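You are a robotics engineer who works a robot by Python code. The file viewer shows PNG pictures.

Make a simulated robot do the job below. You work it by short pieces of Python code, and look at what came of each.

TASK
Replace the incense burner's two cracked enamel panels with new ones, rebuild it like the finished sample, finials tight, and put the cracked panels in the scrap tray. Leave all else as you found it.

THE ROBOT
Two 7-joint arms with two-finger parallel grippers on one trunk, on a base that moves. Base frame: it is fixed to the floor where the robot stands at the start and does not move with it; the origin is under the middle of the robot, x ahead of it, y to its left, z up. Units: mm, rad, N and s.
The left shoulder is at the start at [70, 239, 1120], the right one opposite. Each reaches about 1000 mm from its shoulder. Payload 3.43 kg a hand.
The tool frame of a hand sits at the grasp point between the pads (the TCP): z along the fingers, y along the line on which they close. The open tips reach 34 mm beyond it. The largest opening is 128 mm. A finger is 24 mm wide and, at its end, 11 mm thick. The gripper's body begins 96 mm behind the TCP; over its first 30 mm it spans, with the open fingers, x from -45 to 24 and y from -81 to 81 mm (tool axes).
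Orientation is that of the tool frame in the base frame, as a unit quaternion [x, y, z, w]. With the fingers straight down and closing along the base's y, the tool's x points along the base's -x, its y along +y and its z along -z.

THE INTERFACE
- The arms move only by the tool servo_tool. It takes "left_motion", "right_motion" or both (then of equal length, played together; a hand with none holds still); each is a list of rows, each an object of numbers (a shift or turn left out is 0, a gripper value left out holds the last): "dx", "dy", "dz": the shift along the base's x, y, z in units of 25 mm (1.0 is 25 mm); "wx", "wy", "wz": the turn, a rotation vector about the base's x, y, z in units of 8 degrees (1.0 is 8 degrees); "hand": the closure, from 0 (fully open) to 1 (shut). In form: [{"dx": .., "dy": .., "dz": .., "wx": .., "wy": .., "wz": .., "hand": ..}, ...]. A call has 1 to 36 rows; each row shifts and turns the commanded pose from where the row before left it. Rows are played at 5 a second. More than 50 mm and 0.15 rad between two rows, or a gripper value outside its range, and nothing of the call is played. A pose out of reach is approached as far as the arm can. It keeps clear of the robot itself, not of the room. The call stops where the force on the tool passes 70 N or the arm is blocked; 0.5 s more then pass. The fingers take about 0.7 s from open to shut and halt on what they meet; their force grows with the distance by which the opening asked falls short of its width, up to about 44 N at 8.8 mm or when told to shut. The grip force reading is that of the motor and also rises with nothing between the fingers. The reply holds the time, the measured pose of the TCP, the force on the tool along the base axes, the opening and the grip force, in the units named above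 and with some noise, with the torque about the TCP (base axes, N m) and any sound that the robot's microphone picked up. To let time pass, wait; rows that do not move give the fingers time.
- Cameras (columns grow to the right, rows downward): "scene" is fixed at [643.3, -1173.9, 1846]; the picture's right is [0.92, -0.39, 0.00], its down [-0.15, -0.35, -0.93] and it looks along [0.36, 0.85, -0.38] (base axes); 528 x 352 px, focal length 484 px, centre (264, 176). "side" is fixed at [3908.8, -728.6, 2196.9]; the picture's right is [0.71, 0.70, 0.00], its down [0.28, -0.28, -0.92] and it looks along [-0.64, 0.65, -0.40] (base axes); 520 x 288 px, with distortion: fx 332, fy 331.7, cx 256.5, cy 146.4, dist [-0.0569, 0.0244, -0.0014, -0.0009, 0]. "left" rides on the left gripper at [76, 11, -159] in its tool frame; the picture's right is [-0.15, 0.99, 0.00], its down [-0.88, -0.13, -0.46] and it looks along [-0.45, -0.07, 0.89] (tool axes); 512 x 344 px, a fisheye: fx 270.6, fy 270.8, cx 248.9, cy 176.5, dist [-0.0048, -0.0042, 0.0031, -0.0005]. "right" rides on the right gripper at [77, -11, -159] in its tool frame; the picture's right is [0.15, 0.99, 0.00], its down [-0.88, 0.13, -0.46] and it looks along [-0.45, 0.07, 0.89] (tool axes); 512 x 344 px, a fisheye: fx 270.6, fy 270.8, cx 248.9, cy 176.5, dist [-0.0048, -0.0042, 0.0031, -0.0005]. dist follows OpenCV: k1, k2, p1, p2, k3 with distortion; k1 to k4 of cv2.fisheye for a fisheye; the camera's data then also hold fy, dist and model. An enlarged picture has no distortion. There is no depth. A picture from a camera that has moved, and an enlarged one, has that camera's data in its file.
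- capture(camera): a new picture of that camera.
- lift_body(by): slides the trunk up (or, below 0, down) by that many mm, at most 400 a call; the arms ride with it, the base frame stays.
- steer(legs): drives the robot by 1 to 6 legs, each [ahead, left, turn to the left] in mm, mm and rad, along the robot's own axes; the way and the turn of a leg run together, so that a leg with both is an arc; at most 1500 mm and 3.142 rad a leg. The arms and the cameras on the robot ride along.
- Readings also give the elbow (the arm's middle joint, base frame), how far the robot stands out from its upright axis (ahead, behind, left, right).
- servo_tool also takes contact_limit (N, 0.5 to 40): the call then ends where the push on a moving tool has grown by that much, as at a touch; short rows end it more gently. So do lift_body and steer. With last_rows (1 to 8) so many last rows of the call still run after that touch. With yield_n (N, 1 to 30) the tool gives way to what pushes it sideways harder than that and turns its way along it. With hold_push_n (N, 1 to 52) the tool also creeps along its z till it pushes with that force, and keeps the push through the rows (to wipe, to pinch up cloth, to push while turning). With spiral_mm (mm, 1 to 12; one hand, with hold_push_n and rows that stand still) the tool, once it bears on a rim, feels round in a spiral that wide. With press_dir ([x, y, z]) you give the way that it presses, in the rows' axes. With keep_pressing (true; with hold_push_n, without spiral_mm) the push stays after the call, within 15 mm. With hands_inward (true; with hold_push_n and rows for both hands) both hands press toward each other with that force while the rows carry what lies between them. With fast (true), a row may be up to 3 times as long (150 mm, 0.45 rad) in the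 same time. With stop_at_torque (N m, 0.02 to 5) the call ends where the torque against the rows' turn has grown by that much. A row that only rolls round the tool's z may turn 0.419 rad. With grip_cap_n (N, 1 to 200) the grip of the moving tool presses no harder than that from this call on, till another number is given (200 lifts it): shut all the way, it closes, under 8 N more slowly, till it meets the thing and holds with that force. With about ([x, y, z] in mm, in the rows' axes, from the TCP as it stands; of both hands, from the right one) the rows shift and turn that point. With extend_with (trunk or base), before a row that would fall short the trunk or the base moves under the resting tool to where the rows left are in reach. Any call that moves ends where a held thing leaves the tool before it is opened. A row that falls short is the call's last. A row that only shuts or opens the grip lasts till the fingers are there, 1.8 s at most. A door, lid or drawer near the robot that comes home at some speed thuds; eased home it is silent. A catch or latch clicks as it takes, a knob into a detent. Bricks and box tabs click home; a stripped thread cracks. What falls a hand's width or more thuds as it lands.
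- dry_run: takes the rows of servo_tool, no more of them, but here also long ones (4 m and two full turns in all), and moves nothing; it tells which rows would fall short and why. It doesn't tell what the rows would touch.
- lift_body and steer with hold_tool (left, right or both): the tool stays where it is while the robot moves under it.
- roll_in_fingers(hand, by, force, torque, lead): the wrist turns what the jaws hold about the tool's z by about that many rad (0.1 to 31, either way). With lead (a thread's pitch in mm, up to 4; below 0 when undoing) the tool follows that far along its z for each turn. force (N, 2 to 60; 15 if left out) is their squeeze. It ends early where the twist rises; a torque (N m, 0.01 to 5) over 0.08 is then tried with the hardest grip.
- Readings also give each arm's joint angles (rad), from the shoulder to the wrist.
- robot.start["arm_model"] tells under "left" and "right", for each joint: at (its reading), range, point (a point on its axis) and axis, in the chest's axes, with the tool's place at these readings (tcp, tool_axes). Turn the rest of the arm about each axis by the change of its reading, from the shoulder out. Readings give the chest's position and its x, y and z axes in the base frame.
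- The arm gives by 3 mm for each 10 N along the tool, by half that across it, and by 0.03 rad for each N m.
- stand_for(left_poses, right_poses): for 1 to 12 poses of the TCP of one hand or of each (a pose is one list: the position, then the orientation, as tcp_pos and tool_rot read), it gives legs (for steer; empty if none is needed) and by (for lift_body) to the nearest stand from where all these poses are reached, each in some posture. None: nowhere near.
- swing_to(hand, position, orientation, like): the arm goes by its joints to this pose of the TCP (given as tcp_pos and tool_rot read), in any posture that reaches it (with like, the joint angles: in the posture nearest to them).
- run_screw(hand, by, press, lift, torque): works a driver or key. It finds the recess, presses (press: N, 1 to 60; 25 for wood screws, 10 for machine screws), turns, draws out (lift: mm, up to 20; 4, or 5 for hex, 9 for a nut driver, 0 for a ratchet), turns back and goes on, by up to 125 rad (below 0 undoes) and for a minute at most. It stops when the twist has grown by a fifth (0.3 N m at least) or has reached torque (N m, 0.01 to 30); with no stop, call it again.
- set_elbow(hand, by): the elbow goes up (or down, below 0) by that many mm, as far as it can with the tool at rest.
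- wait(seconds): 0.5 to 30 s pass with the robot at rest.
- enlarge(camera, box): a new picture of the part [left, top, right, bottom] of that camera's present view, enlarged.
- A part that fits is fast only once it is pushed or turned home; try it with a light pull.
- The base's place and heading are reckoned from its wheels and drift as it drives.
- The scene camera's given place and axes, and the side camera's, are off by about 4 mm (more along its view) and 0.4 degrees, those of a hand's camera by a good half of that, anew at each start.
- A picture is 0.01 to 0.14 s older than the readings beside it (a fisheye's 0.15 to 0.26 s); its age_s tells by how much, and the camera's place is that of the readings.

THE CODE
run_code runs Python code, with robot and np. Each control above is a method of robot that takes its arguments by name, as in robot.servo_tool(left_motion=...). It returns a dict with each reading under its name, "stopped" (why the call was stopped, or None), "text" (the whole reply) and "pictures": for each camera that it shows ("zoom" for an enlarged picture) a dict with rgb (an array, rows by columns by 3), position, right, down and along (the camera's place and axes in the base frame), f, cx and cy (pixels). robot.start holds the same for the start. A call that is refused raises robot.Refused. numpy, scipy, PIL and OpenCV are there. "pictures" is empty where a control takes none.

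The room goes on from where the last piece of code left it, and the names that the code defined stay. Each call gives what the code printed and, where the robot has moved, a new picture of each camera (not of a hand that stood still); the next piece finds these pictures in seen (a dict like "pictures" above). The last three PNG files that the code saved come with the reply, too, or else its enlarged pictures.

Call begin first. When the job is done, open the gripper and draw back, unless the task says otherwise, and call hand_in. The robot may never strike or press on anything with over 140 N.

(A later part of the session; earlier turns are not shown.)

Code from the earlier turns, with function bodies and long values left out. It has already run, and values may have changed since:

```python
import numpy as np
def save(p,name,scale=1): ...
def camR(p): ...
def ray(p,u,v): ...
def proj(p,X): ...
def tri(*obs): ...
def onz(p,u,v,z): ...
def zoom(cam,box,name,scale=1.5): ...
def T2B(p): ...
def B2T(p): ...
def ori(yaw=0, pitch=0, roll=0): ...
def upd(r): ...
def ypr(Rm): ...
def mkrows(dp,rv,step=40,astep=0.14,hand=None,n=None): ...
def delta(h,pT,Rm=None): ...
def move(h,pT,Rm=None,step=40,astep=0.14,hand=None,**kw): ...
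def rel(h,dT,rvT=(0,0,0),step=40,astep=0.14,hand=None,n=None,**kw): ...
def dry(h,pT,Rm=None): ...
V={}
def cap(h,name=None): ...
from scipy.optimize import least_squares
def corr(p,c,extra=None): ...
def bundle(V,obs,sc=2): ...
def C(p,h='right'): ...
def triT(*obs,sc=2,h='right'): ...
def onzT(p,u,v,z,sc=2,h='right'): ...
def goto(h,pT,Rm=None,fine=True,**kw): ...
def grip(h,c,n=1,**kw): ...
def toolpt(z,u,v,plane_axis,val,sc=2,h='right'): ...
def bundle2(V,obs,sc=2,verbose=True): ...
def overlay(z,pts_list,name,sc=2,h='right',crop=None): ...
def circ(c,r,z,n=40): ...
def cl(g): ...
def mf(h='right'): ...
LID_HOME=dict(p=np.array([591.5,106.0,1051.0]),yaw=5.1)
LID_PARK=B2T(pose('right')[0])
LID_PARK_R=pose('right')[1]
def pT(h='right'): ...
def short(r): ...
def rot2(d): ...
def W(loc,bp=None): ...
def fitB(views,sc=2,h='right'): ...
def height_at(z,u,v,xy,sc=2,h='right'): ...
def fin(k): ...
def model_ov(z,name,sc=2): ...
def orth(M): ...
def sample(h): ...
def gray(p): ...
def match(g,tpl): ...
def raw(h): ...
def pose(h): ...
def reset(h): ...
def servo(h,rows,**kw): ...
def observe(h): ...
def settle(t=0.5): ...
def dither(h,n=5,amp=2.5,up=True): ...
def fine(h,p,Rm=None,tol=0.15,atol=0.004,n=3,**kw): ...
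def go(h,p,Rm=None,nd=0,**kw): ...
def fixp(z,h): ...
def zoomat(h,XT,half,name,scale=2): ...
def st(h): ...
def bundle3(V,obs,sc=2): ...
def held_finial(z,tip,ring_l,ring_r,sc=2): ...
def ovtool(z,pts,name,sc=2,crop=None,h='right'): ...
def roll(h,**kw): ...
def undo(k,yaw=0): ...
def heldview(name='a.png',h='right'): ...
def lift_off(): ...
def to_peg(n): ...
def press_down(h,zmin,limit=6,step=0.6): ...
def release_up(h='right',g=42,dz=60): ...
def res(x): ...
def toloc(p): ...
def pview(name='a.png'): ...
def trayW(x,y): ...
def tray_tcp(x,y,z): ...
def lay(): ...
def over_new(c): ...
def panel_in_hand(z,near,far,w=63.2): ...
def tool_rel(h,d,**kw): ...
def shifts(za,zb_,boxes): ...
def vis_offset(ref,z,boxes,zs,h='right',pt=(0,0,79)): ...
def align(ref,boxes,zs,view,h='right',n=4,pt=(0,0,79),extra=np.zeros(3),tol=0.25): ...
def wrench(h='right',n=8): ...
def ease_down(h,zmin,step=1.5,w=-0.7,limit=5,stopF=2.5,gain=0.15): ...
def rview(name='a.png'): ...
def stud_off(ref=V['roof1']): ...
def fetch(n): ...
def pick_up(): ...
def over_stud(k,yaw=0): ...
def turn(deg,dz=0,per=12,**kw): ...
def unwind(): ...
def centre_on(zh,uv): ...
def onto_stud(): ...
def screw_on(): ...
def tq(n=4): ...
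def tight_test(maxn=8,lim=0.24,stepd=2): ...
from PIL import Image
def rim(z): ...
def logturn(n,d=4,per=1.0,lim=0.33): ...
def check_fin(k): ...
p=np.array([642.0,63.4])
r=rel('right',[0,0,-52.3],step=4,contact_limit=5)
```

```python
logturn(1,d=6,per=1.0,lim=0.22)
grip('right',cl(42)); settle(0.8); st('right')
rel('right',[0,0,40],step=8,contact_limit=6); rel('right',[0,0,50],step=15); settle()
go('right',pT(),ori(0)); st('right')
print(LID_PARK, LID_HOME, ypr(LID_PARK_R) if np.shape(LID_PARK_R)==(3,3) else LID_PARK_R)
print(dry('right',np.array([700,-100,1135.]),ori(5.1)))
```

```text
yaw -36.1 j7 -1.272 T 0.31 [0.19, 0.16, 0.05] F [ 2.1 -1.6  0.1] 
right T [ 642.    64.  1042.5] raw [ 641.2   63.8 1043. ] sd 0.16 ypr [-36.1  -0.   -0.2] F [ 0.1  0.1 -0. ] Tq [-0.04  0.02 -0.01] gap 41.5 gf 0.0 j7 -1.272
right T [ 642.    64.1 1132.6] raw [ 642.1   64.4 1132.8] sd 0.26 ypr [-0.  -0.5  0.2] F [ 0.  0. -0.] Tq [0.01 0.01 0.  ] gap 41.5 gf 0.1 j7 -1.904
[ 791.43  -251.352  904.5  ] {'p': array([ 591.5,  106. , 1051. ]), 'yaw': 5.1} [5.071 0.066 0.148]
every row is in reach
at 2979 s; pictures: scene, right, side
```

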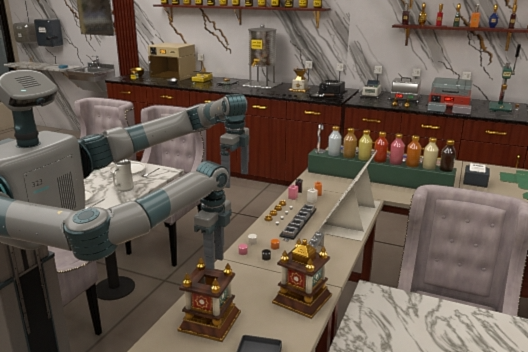

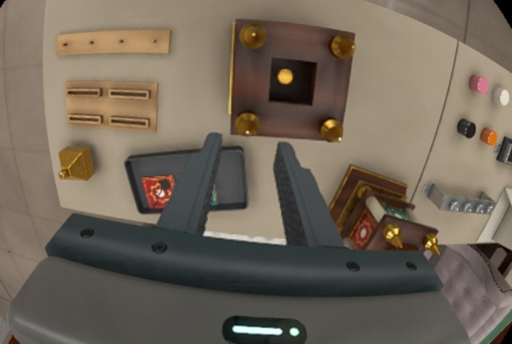

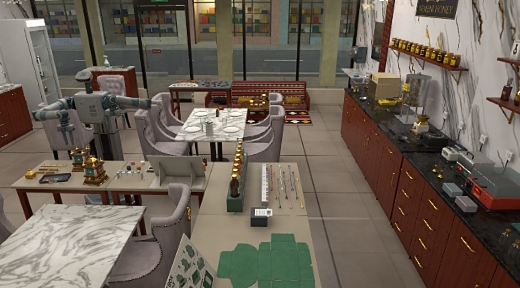

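```python
grip('right',cl(84)); settle()
go('right',np.array([650,-100,1135.]),ori(5.1))
print(dry('right',np.array([791.4,-251.4,1080.]),ori(5.1)))
go('right',np.array([791.4,-251.4,1080.]),ori(5.1))
go('right',np.array([791.4,-251.4,985.]),ori(5.1),nd=2,step=15); st('right')
z=zoomat('right',np.array([791.4,-251.4,890.]),60,'z.png')
c,s=np.cos(np.radians(5.1)),np.sin(np.radians(5.1))
def sq(cx,cy,hw,zz): return [np.array([cx+c*x-s*y,cy+s*x+c*y,zz]) for x,y in((hw,hw),(hw,-hw),(-hw,-hw),(-hw,hw))]
overlay(z,[sq(792.3,-251.9,29,858.5)],'zo.png')
print(V['lid'].keys() if hasattr(V['lid'],'keys') else type(V['lid']))
```

```text
every row is in reach
right T [ 791.4 -251.4  985. ] raw [ 791.6 -251.6  986. ] sd 0.23 ypr [ 5.2 -0.1  0.2] F [ 0.1  0.  -0.3] Tq [0.01 0.03 0.  ] gap 84.4 gf 0.1 j7 -2.758
dict_keys(['position', 'right', 'down', 'along', 'f', 'cx', 'cy', 'age_s', 'rgb', 'tcp', 'rawpos', 'P'])
at 3003 s; pictures: scene, right, side, z.png, zo.png
```

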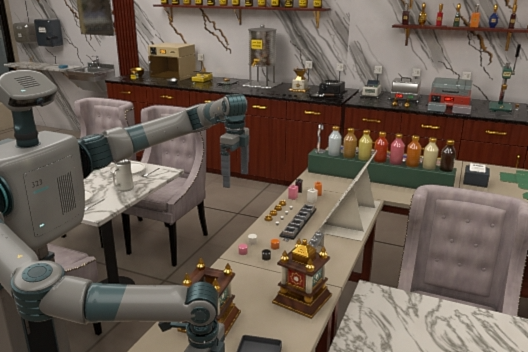

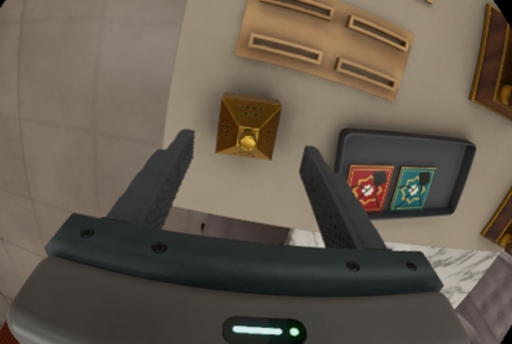

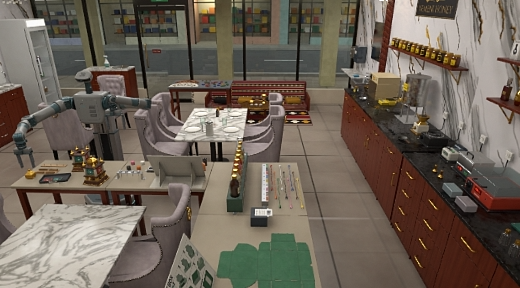

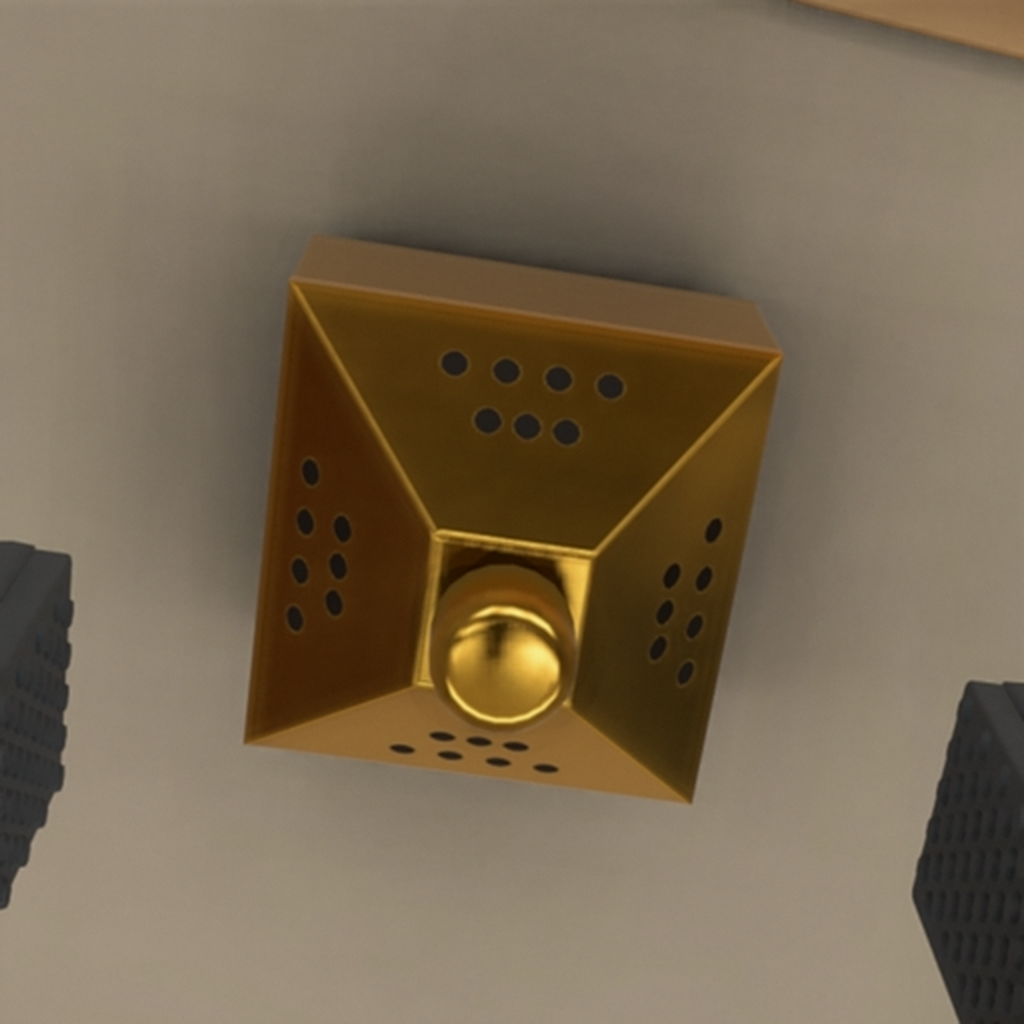

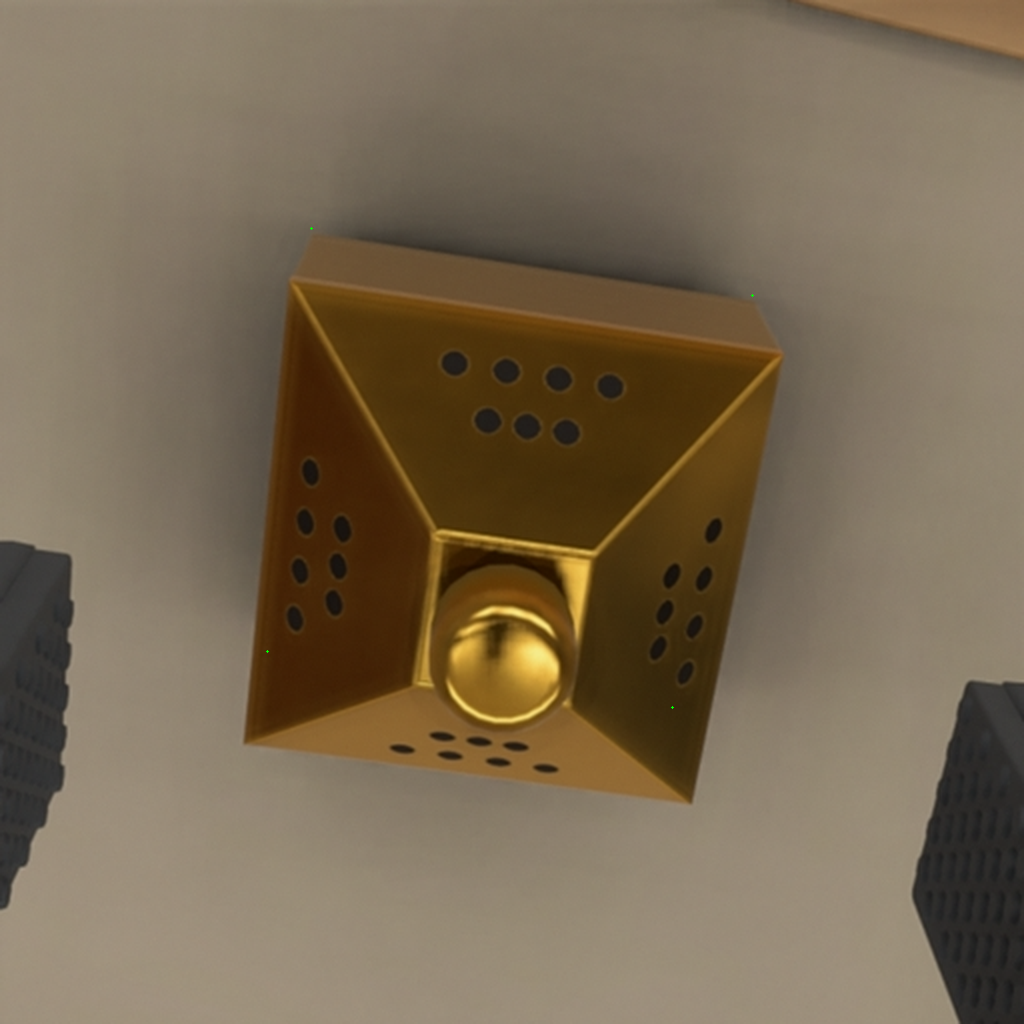

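```python
r=rel('right',[1.0,0.2,-40],step=10,contact_limit=6); settle()
r=rel('right',[0,0,904.5-pT()[2]],step=4,contact_limit=5); settle(); st('right')
if not r['stopped']:
    grip('right',1.0,grip_cap_n=14); settle(1.2); st('right')
    grip('right',1.0,grip_cap_n=22); settle(0.8); st('right')
    rel('right',[0,0,12],step=3); settle(1.0); st('right')
    rel('right',[0,0,60],step=10); settle(1.0); st('right')
    zl=fixp(zoom('right',[178,80,328,230],'z.png',2),'right')
    save(V['lid2'],'zref.png',2)
```

```text
right T [ 792.6 -250.9  904.4] raw [ 793.3 -250.5  904.4] sd 0.23 ypr [ 5.  -0.3  0.2] F [0.2 0.2 0.2] Tq [-0.    0.01  0.  ] gap 84.4 gf 0.1 j7 -2.817
right T [ 792.6 -250.9  904.4] raw [ 793.4 -250.5  904. ] sd 0.23 ypr [ 5.1 -0.2 -0.1] F [-0.2 -0.2  0.2] Tq [ 0.02 -0.01 -0.01] gap 57.9 gf 13.0 j7 -2.817
right T [ 792.6 -250.9  904.4] raw [ 793.4 -250.5  904. ] sd 0.23 ypr [ 5.1 -0.2 -0.1] F [ 0.1 -0.6  0. ] Tq [ 0.   -0.03  0.02] gap 57.8 gf 22.1 j7 -2.817
right T [ 792.5 -251.   916.4] raw [ 792.4 -252.   917. ] sd 0.22 ypr [ 5.1 -0.4 -0. ] F [-0.2 -0.  -2.1] Tq [ 0.02 -0.02 -0.01] gap 57.8 gf 21.1 j7 -2.808
right T [ 792.4 -251.   976.3] raw [ 792.  -250.5  976.1] sd 0.24 ypr [ 5.1 -0.4 -0. ] F [-0.2  0.1 -1.9] Tq [ 0.02 -0.02 -0.02] gap 57.8 gf 21.3 j7 -2.763
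at 3019 s; pictures: scene, right, side, z.png, zref.png
```

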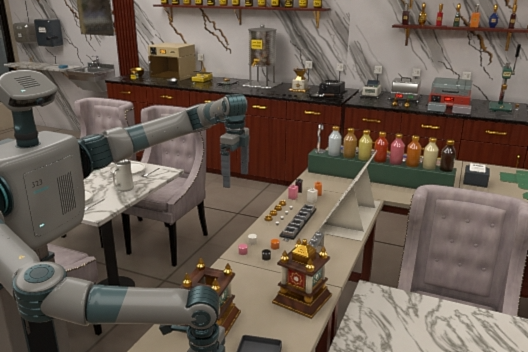

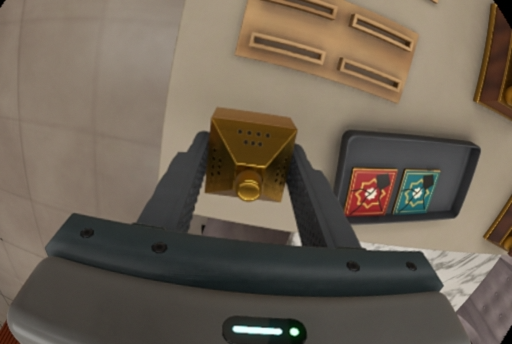

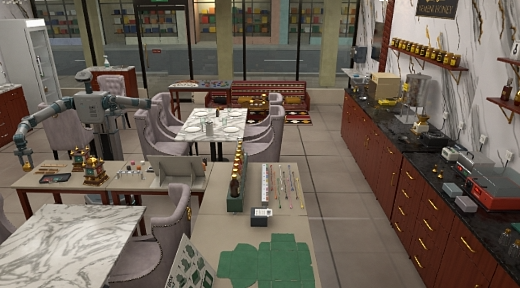

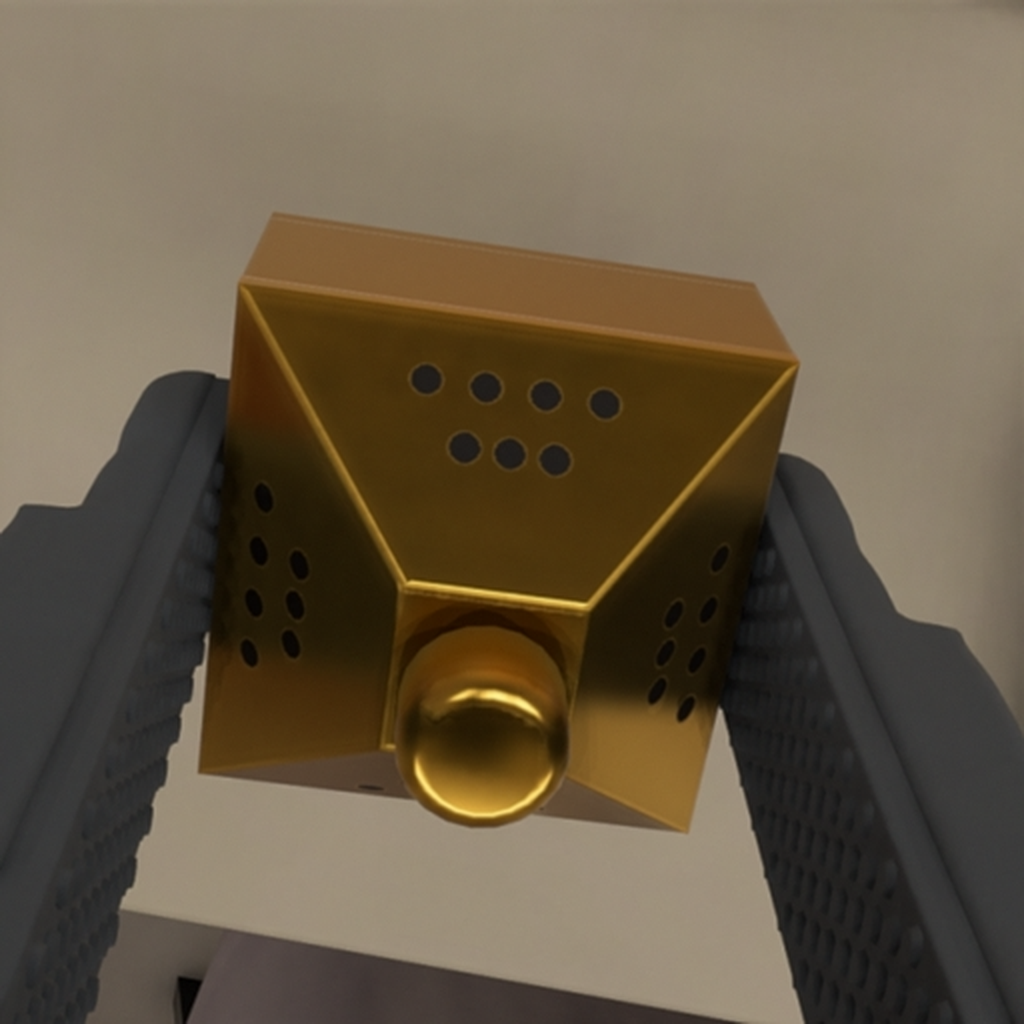

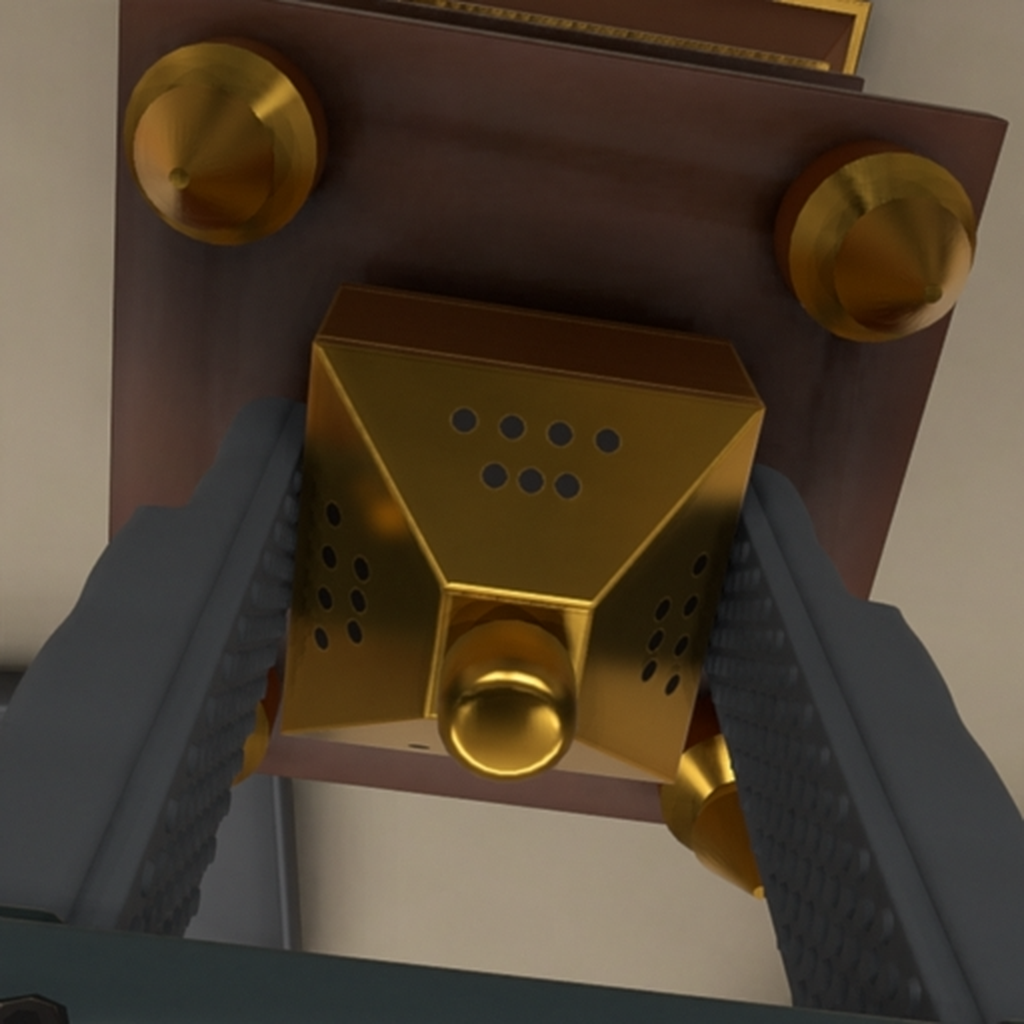

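```python
def fitlid(z,top,bot,sc=2):
    q=C(z,'right')
    def res(x):
        cx,cy,yw,zt,zb,hw=x; c,s=np.cos(np.radians(yw)),np.sin(np.radians(yw)); out=[]
        sg={'NR':(-1,-1),'NL':(-1,1),'FR':(1,-1),'FL':(1,1)}
        for d,zz in((top,zt),(bot,zb)):
            for k,uv in d.items():
                a,b=sg[k]; X=np.array([cx+29*(c*a-s*b),cy+29*(s*a+c*b),zz]); out.append(proj(q,T2B(X))[0]*sc-np.array(uv))
        return np.r_[np.concatenate(out),hw-29]
    p=pT()
    s=least_squares(res,[p[0],p[1],5,p[2]-20,p[2]-46,29]); print(s.x.round(2),s.fun.round(1)); return s.x
x=fitlid(zl,{'NR':(241,283),'NL':(799,361),'FR':(198,772),'FL':(689,833)},{'NR':(274,212),'NL':(752,283)})
print('offset from TCP',x[:2]-pT()[:2],x[3:5]-pT()[2])
lid_off=x[:2]-pT()[:2]
go('right',np.array([791.4,-251.4,1140.]),ori(5.1),step=20)
go('right',np.array([640,-60,1140.]),ori(5.1),step=25)
go('right',np.array([591.8,105.5,1140.]),ori(5.1),step=25)
go('right',np.array([591.8,105.5,1112.]),ori(5.1),nd=2,step=8); st('right')
z=zoomat('right',np.array([592.4,105.45,1020.]),85,'z.png'); model_ov(z,'zo.png')
```

```text
[ 792.75 -250.92    5.34  963.88  930.94   29.  ] [-1.6 -0.3 -0.3  1.6  1.2 -0.1 -0.9 -0.5  0.2  0.2  1.7 -1.   0. ]
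offset from TCP [0.319 0.057] [-12.414 -45.352]
right T [ 591.8  105.5 1112. ] raw [ 591.9  105.5 1112.8] sd 0.21 ypr [5.1 0.1 0.1] F [ 0.  -0.2 -1.9] Tq [-0.01 -0.04 -0.02] gap 57.8 gf 21.7 j7 -1.827
at 3042 s; pictures: scene, right, side, z.png, zo.png
```

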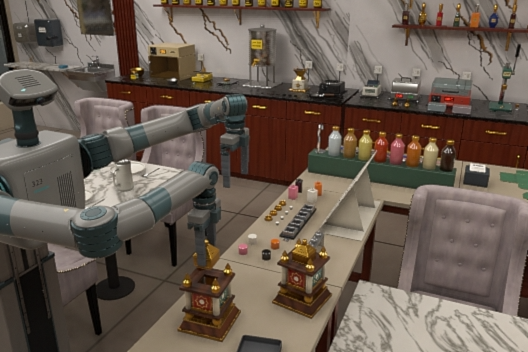

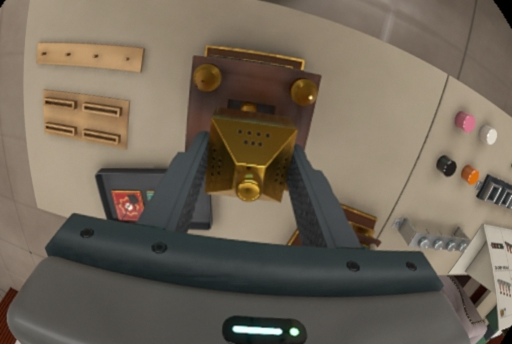

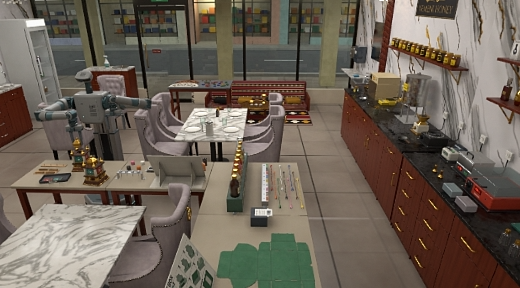

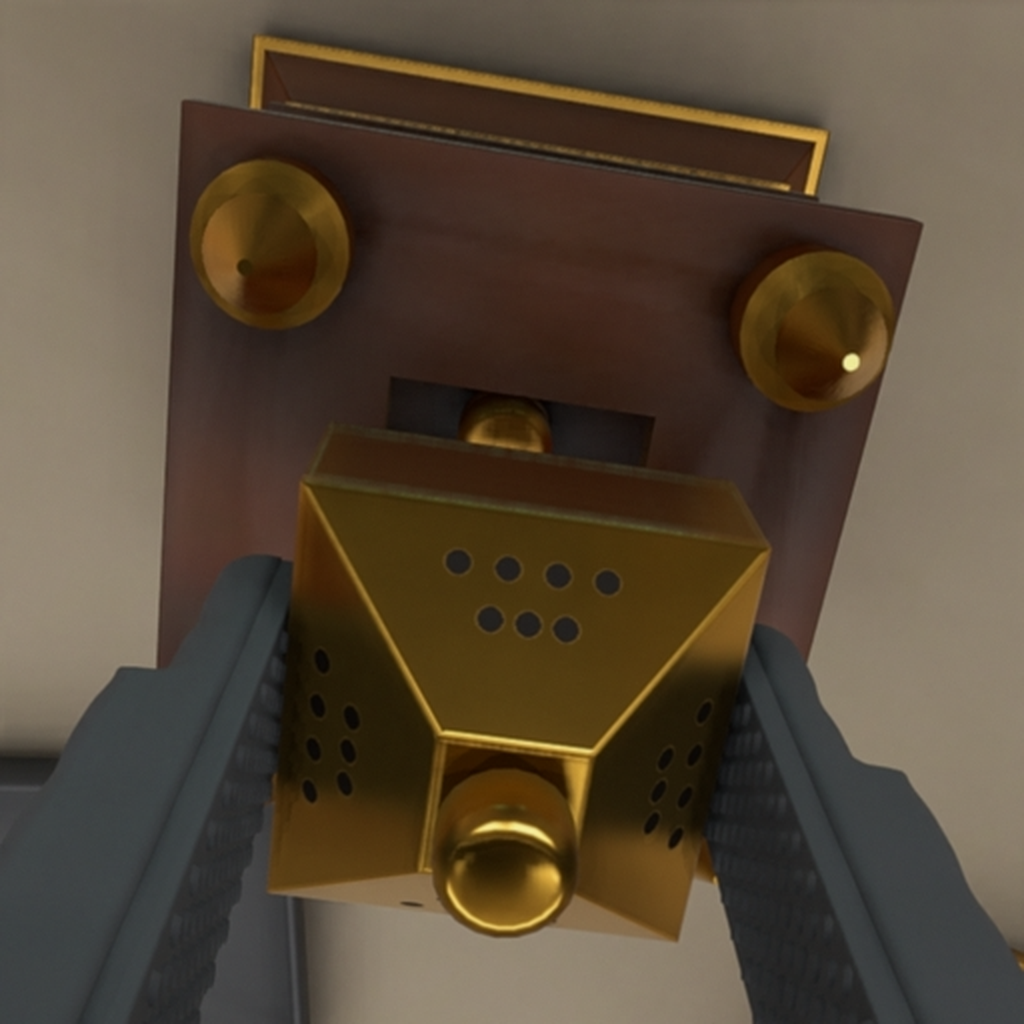

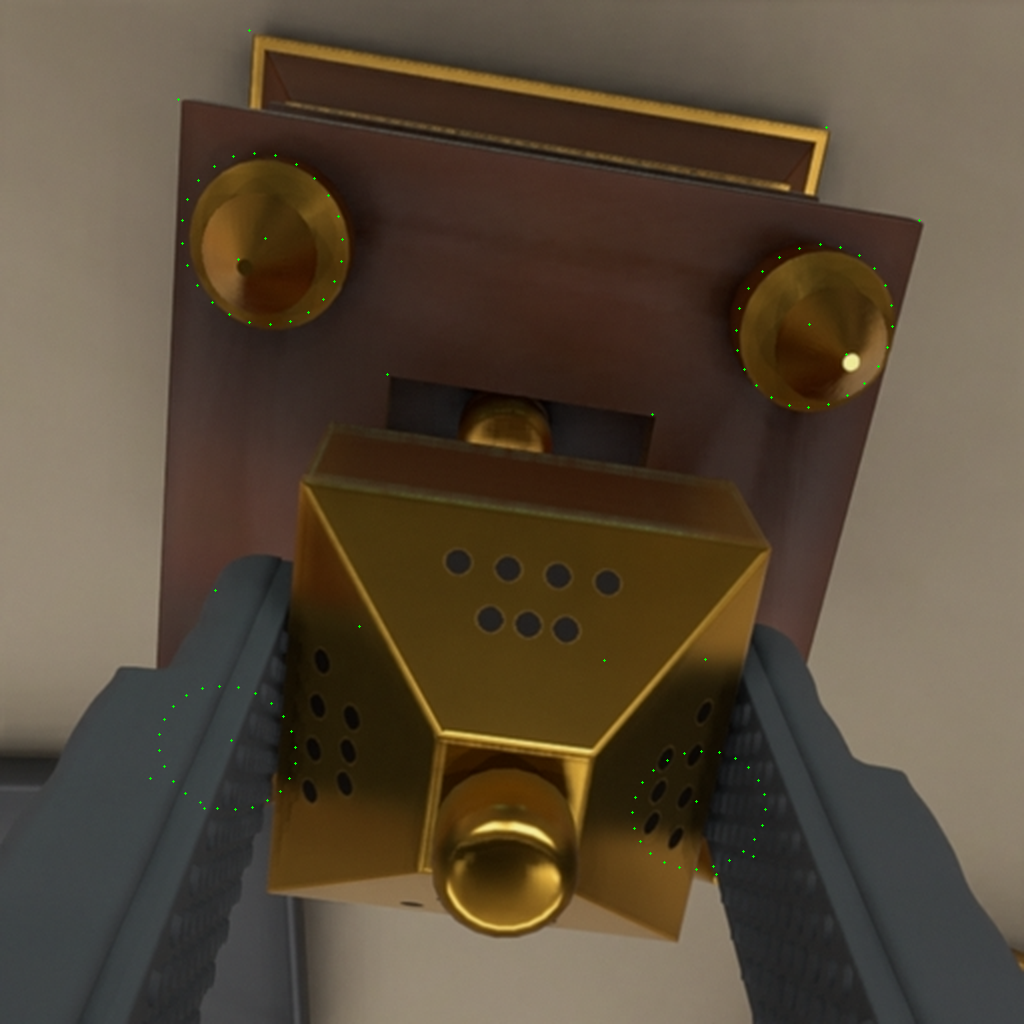

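```python
r=rel('right',[0.1,0.1,1065-pT()[2]],step=3,contact_limit=4); settle(); st('right')
if not r['stopped']:
    ease_down('right',1048,step=1.6,w=-1.9,stopF=3)
st('right')
z=zoomat('right',np.array([592.4,105.45,1020.]),90,'z.png')
zs=zoom('scene',[170,235,250,340],'zs.png',1.5)
```

```text
right T [ 592.1  105.4 1065.2] raw [ 592.5  104.8 1065.8] sd 0.22 ypr [5.1 0.1 0.1] F [-0.2 -0.  -2.2] Tq [0.02 0.01 0.01] gap 57.8 gf 21.8 j7 -1.829
right T [ 591.9  105.4 1063.7] raw [ 590.9  105.  1064.9] sd 0.21 ypr [5.1 0.1 0.1] F [-0.1 -0.  -2. ] Tq [ 0.03 -0.01 -0.02] gap 57.8 gf 22.0 j7 -1.827
right T [ 592.   105.4 1062.1] raw [ 592.   105.3 1061.8] sd 0.20 ypr [5.1 0.1 0.1] F [-0.1  0.1 -2.1] Tq [-0.01  0.02  0.  ] gap 57.8 gf 21.3 j7 -1.831
right T [ 592.   105.5 1060.5] raw [ 592.5  105.1 1060.7] sd 0.19 ypr [5.1 0.1 0.1] F [ 0.6  0.1 -2. ] Tq [0.01 0.04 0.02] gap 57.8 gf 21.0 j7 -1.829
right T [ 591.9  105.7 1058.9] raw [ 591.1  106.8 1059. ] sd 0.18 ypr [5.1 0.1 0.1] F [ 0.2 -0.1 -1.8] Tq [-0.02  0.03 -0.03] gap 57.8 gf 21.5 j7 -1.827
right T [ 591.7  105.7 1057.4] raw [ 590.3  105.8 1057.2] sd 0.18 ypr [5.1 0.1 0.1] F [-0.1 -0.3 -2.1] Tq [ 0.03 -0.01 -0.01] gap 57.8 gf 21.5 j7 -1.829
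right T [ 591.8  105.7 1055.7] raw [ 592.7  105.1 1054.5] sd 0.17 ypr [ 5. -0.  0.] F [-0.  -0.9 -2. ] Tq [-0.04 -0.01  0.  ] gap 57.8 gf 20.9 j7 -1.829
right T [ 591.7  105.4 1054.1] raw [ 591.4  104.  1053.6] sd 0.17 ypr [5.2 0.1 0.1] F [ 0.1 -0.  -2.1] Tq [-0.01  0.05 -0.02] gap 57.8 gf 21.5 j7 -1.827
right T [ 591.6  105.4 1052.6] raw [ 590.2  106.  1053.8] sd 0.17 ypr [5.2 0.1 0.1] F [ 0.4  0.1 -1.9] Tq [0.01 0.01 0.01] gap 57.8 gf 21.6 j7 -1.827
right T [ 591.5  105.4 1050.9] raw [ 590.6  104.9 1049.9] sd 0.17 ypr [ 5.2 -0.1  0.2] F [ 0.9  0.1 -1.7] Tq [ 0.09 -0.05 -0.04] gap 57.8 gf 21.4 j7 -1.826
right T [ 591.5  105.4 1049.4] raw [ 592.1  105.4 1050.8] sd 0.16 ypr [ 5.2 -0.   0.1] F [-0.2  0.3 -1.7] Tq [-0.01 -0.02 -0.03] gap 57.8 gf 21.4 j7 -1.829
right T [ 591.5  105.4 1048.1] raw [ 591.7  105.3 1050.7] sd 0.16 ypr [ 5.2 -0.1  0.1] F [ 0.6 -0.7  0.2] Tq [-0.08  0.02  0.01] gap 57.8 gf 21.3 j7 -1.829
right T [ 591.8  105.3 1049.6] raw [ 592.   105.3 1050.6] sd 0.47 ypr [ 5.2 -0.3  0. ] F [-0.9  0.3  5.1] Tq [-0.06  0.11  0.01] gap 57.8 gf 21.0 j7 -1.834
right T [ 591.7  105.3 1049.6] raw [ 591.9  105.3 1050.6] sd 0.48 ypr [ 5.2 -0.3  0. ] F [ 1.3 -0.6  5.3] Tq [-0.07  0.12  0.  ] gap 57.8 gf 21.7 j7 -1.831
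at 3071 s; pictures: scene, right, side, z.png, zs.png
```

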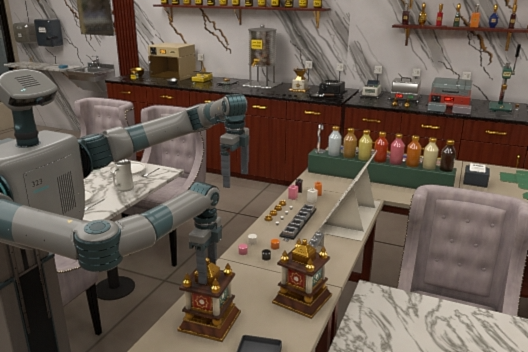

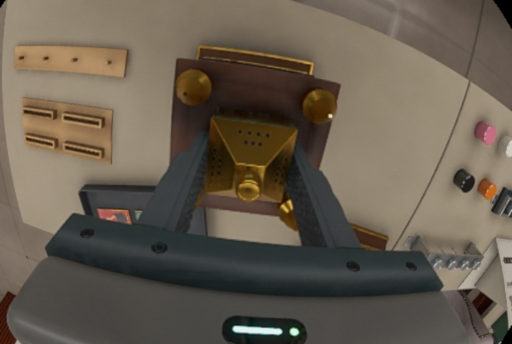

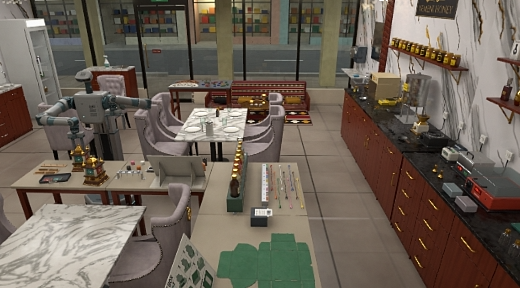

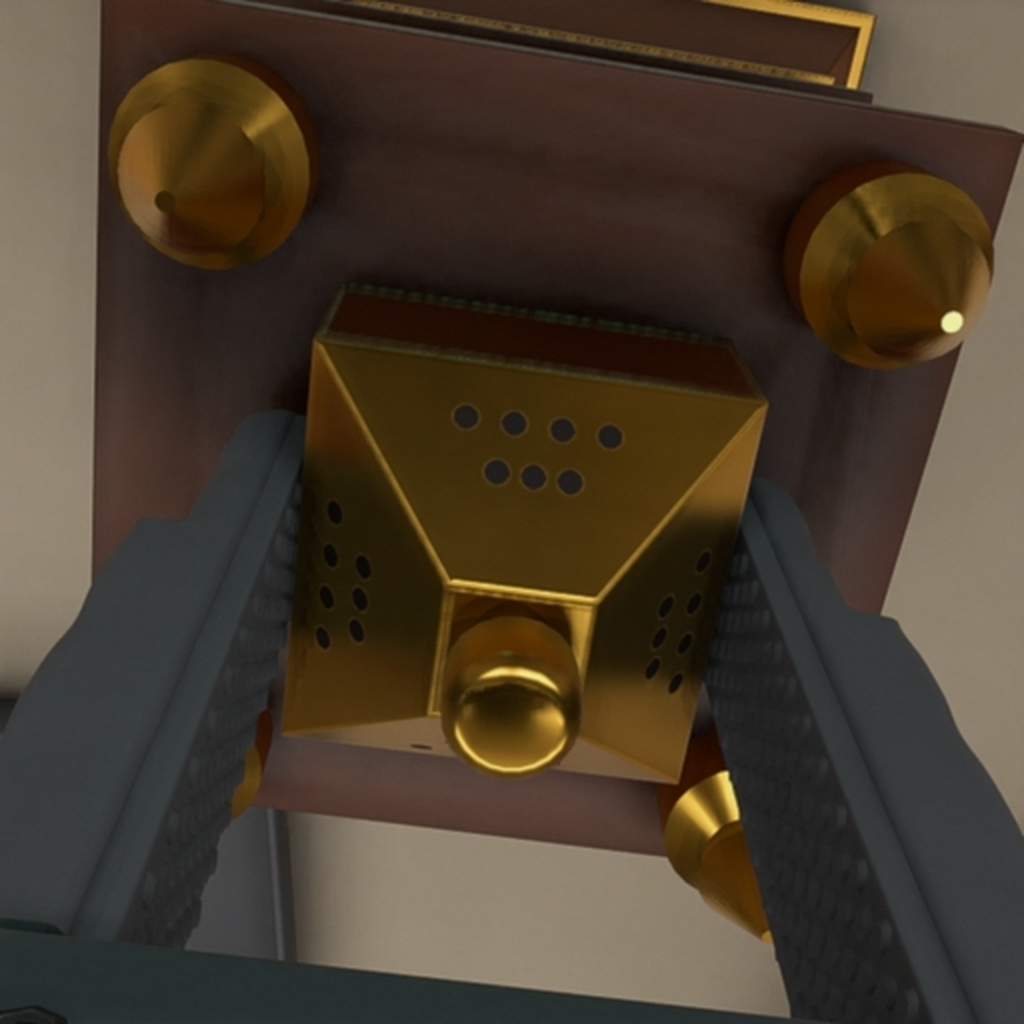

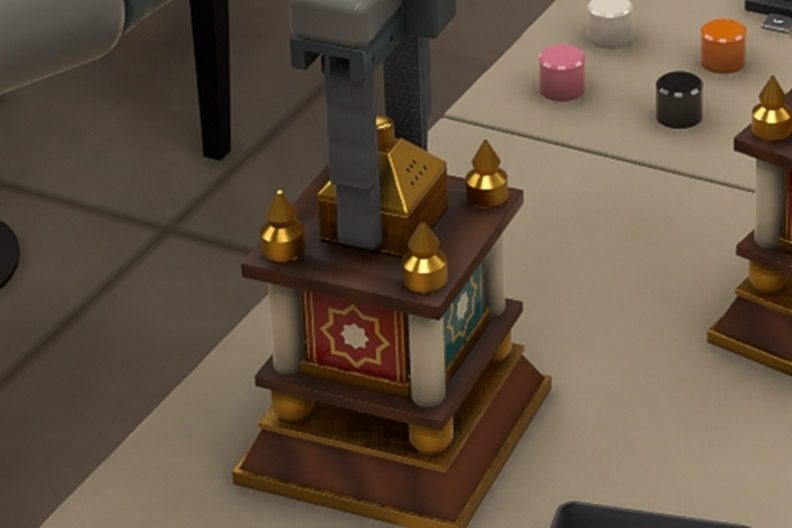

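```python
rel('right',[0,0,1.2],step=0.6); settle(); st('right')
grip('right',cl(78)); settle(1.0); st('right')
r=rel('right',[0,0,45],step=6,contact_limit=5); rel('right',[0,0,50],step=15); settle()
grip('right',0.0); settle(1.0); st('right')
z=zoomat('right',np.array([592.4,105.45,1000.]),75,'z.png')
zs=zoom('scene',[170,228,345,345],'zs.png',1.8)
zd=zoom('side',[62,140,116,188],'zd.png',1.5)
```

```text
right T [ 591.7  105.3 1050.8] raw [ 592.   105.4 1050.6] sd 0.48 ypr [ 5.2 -0.3  0. ] F [-0.1 -1.3  2.6] Tq [-0.09  0.12  0.02] gap 57.8 gf 21.2 j7 -1.833
right T [ 591.7  105.3 1050.8] raw [ 592.4  106.1 1049.6] sd 0.48 ypr [5.1 0.1 0. ] F [ 0.5 -0.1 -0.1] Tq [0.01 0.   0.  ] gap 77.7 gf 0.0 j7 -1.827
right T [ 591.6  106.5 1142.8] raw [ 591.3  107.9 1142.4] sd 0.47 ypr [ 5.1 -0.   0. ] F [ 0.2 -0.2 -0.1] Tq [-0.01 -0.03  0.02] gap 127.8 gf 0.0 j7 -1.831
at 3081 s; pictures: scene, right, side, z.png, zs.png, zd.png
```

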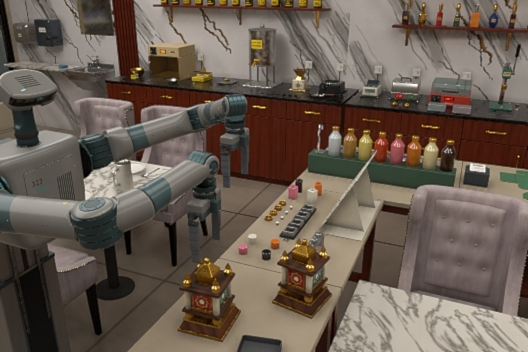

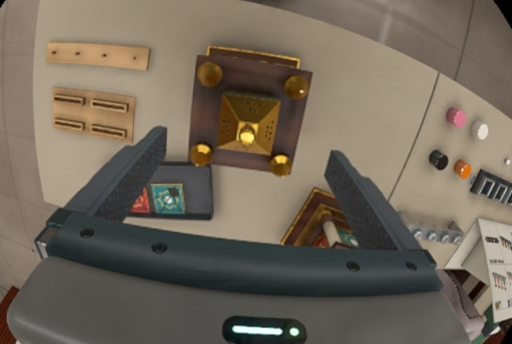

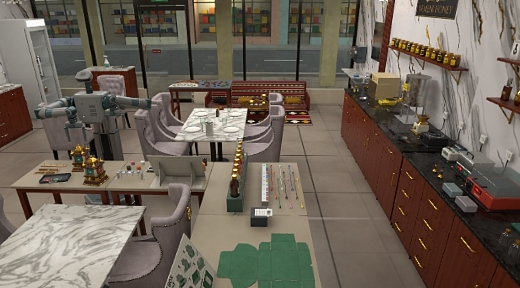

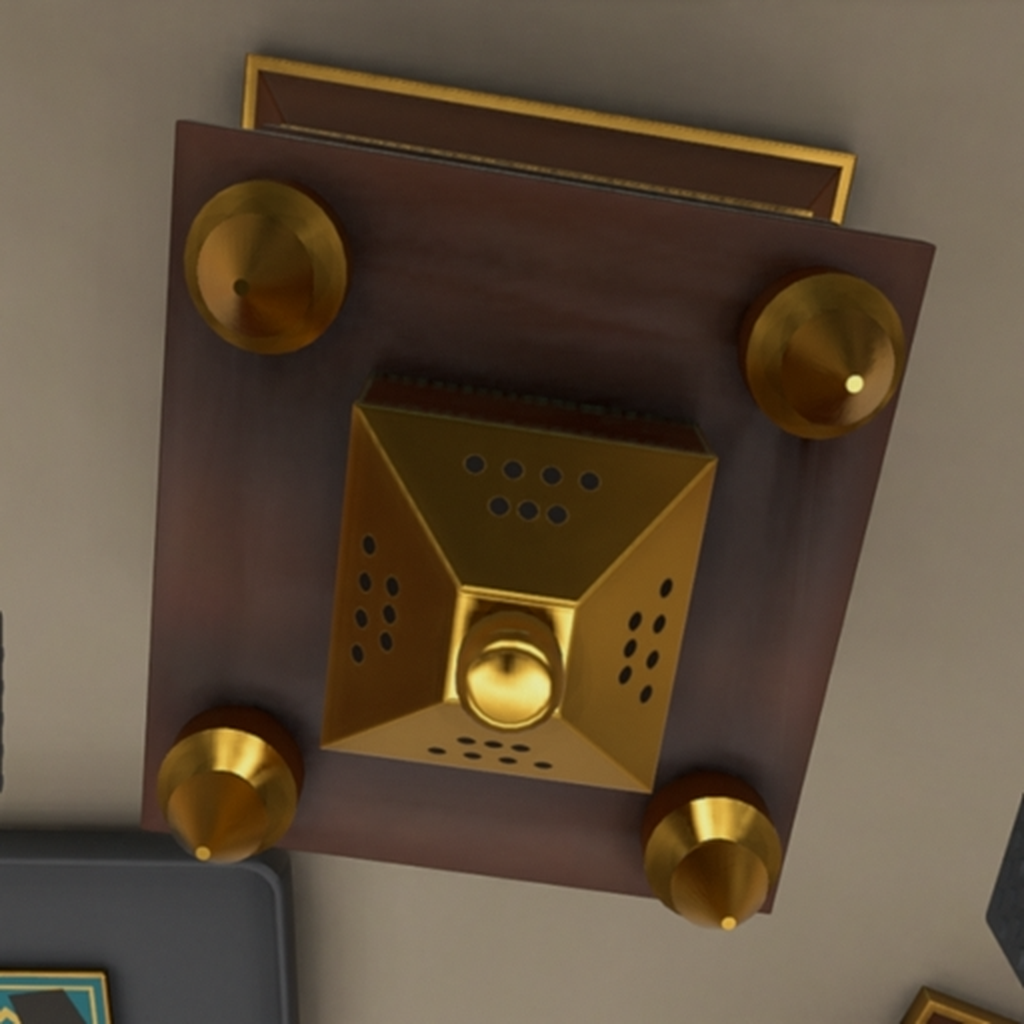

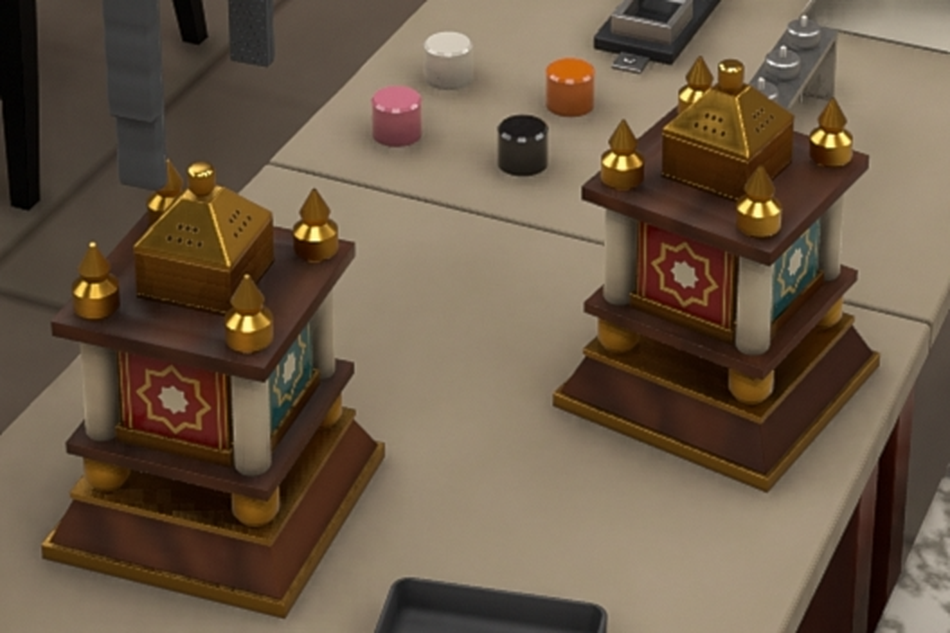

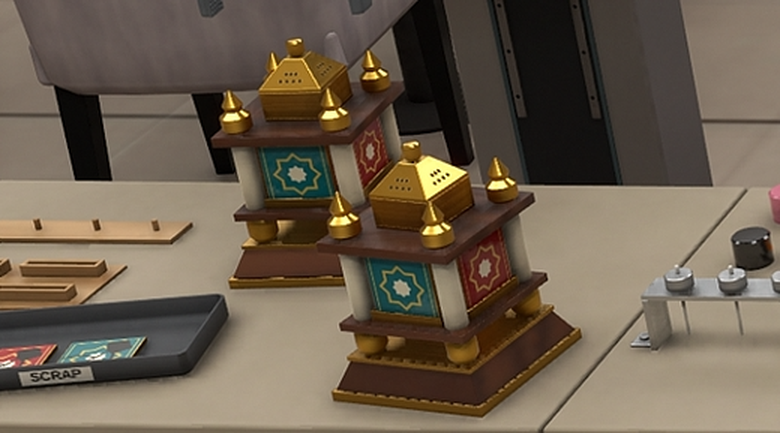

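```python
rel('right',[0,0,25],step=15); settle()
print(dry('right',np.array([400,20,1165.]),ori(5)))
go('right',np.array([400,20,1165.]),ori(5),step=25); st('right')
z=zoomat('right',np.array([592.4,105.45,960.]),60,'z.png')
s0=robot.start['pictures']; now=robot.capture(camera='side')['pictures']['side']['rgb']; now2=robot.capture(camera='scene')['pictures']['scene']['rgb']
a=np.vstack([s0['side']['rgb'][135:205,0:215],now[135:205,0:215]])
Image.fromarray(a).resize((215*5,140*5),Image.BICUBIC).save('cmp1.png')
b=np.hstack([s0['scene']['rgb'][160:352,140:390],now2[160:352,140:390]])
Image.fromarray(b).resize((500*2,192*2),Image.BICUBIC).save('cmp2.png')
```

```text
every row is in reach
right T [ 400.   20. 1165.] raw [ 400.    19.5 1164.9] sd 0.37 ypr [ 5.1 -0.   0. ] F [-0.2  0.1  0.3] Tq [ 0.   -0.01  0.  ] gap 127.8 gf 0.0 j7 -1.272
at 3087 s; pictures: scene, right, side, z.png, cmp1.png, cmp2.png
```

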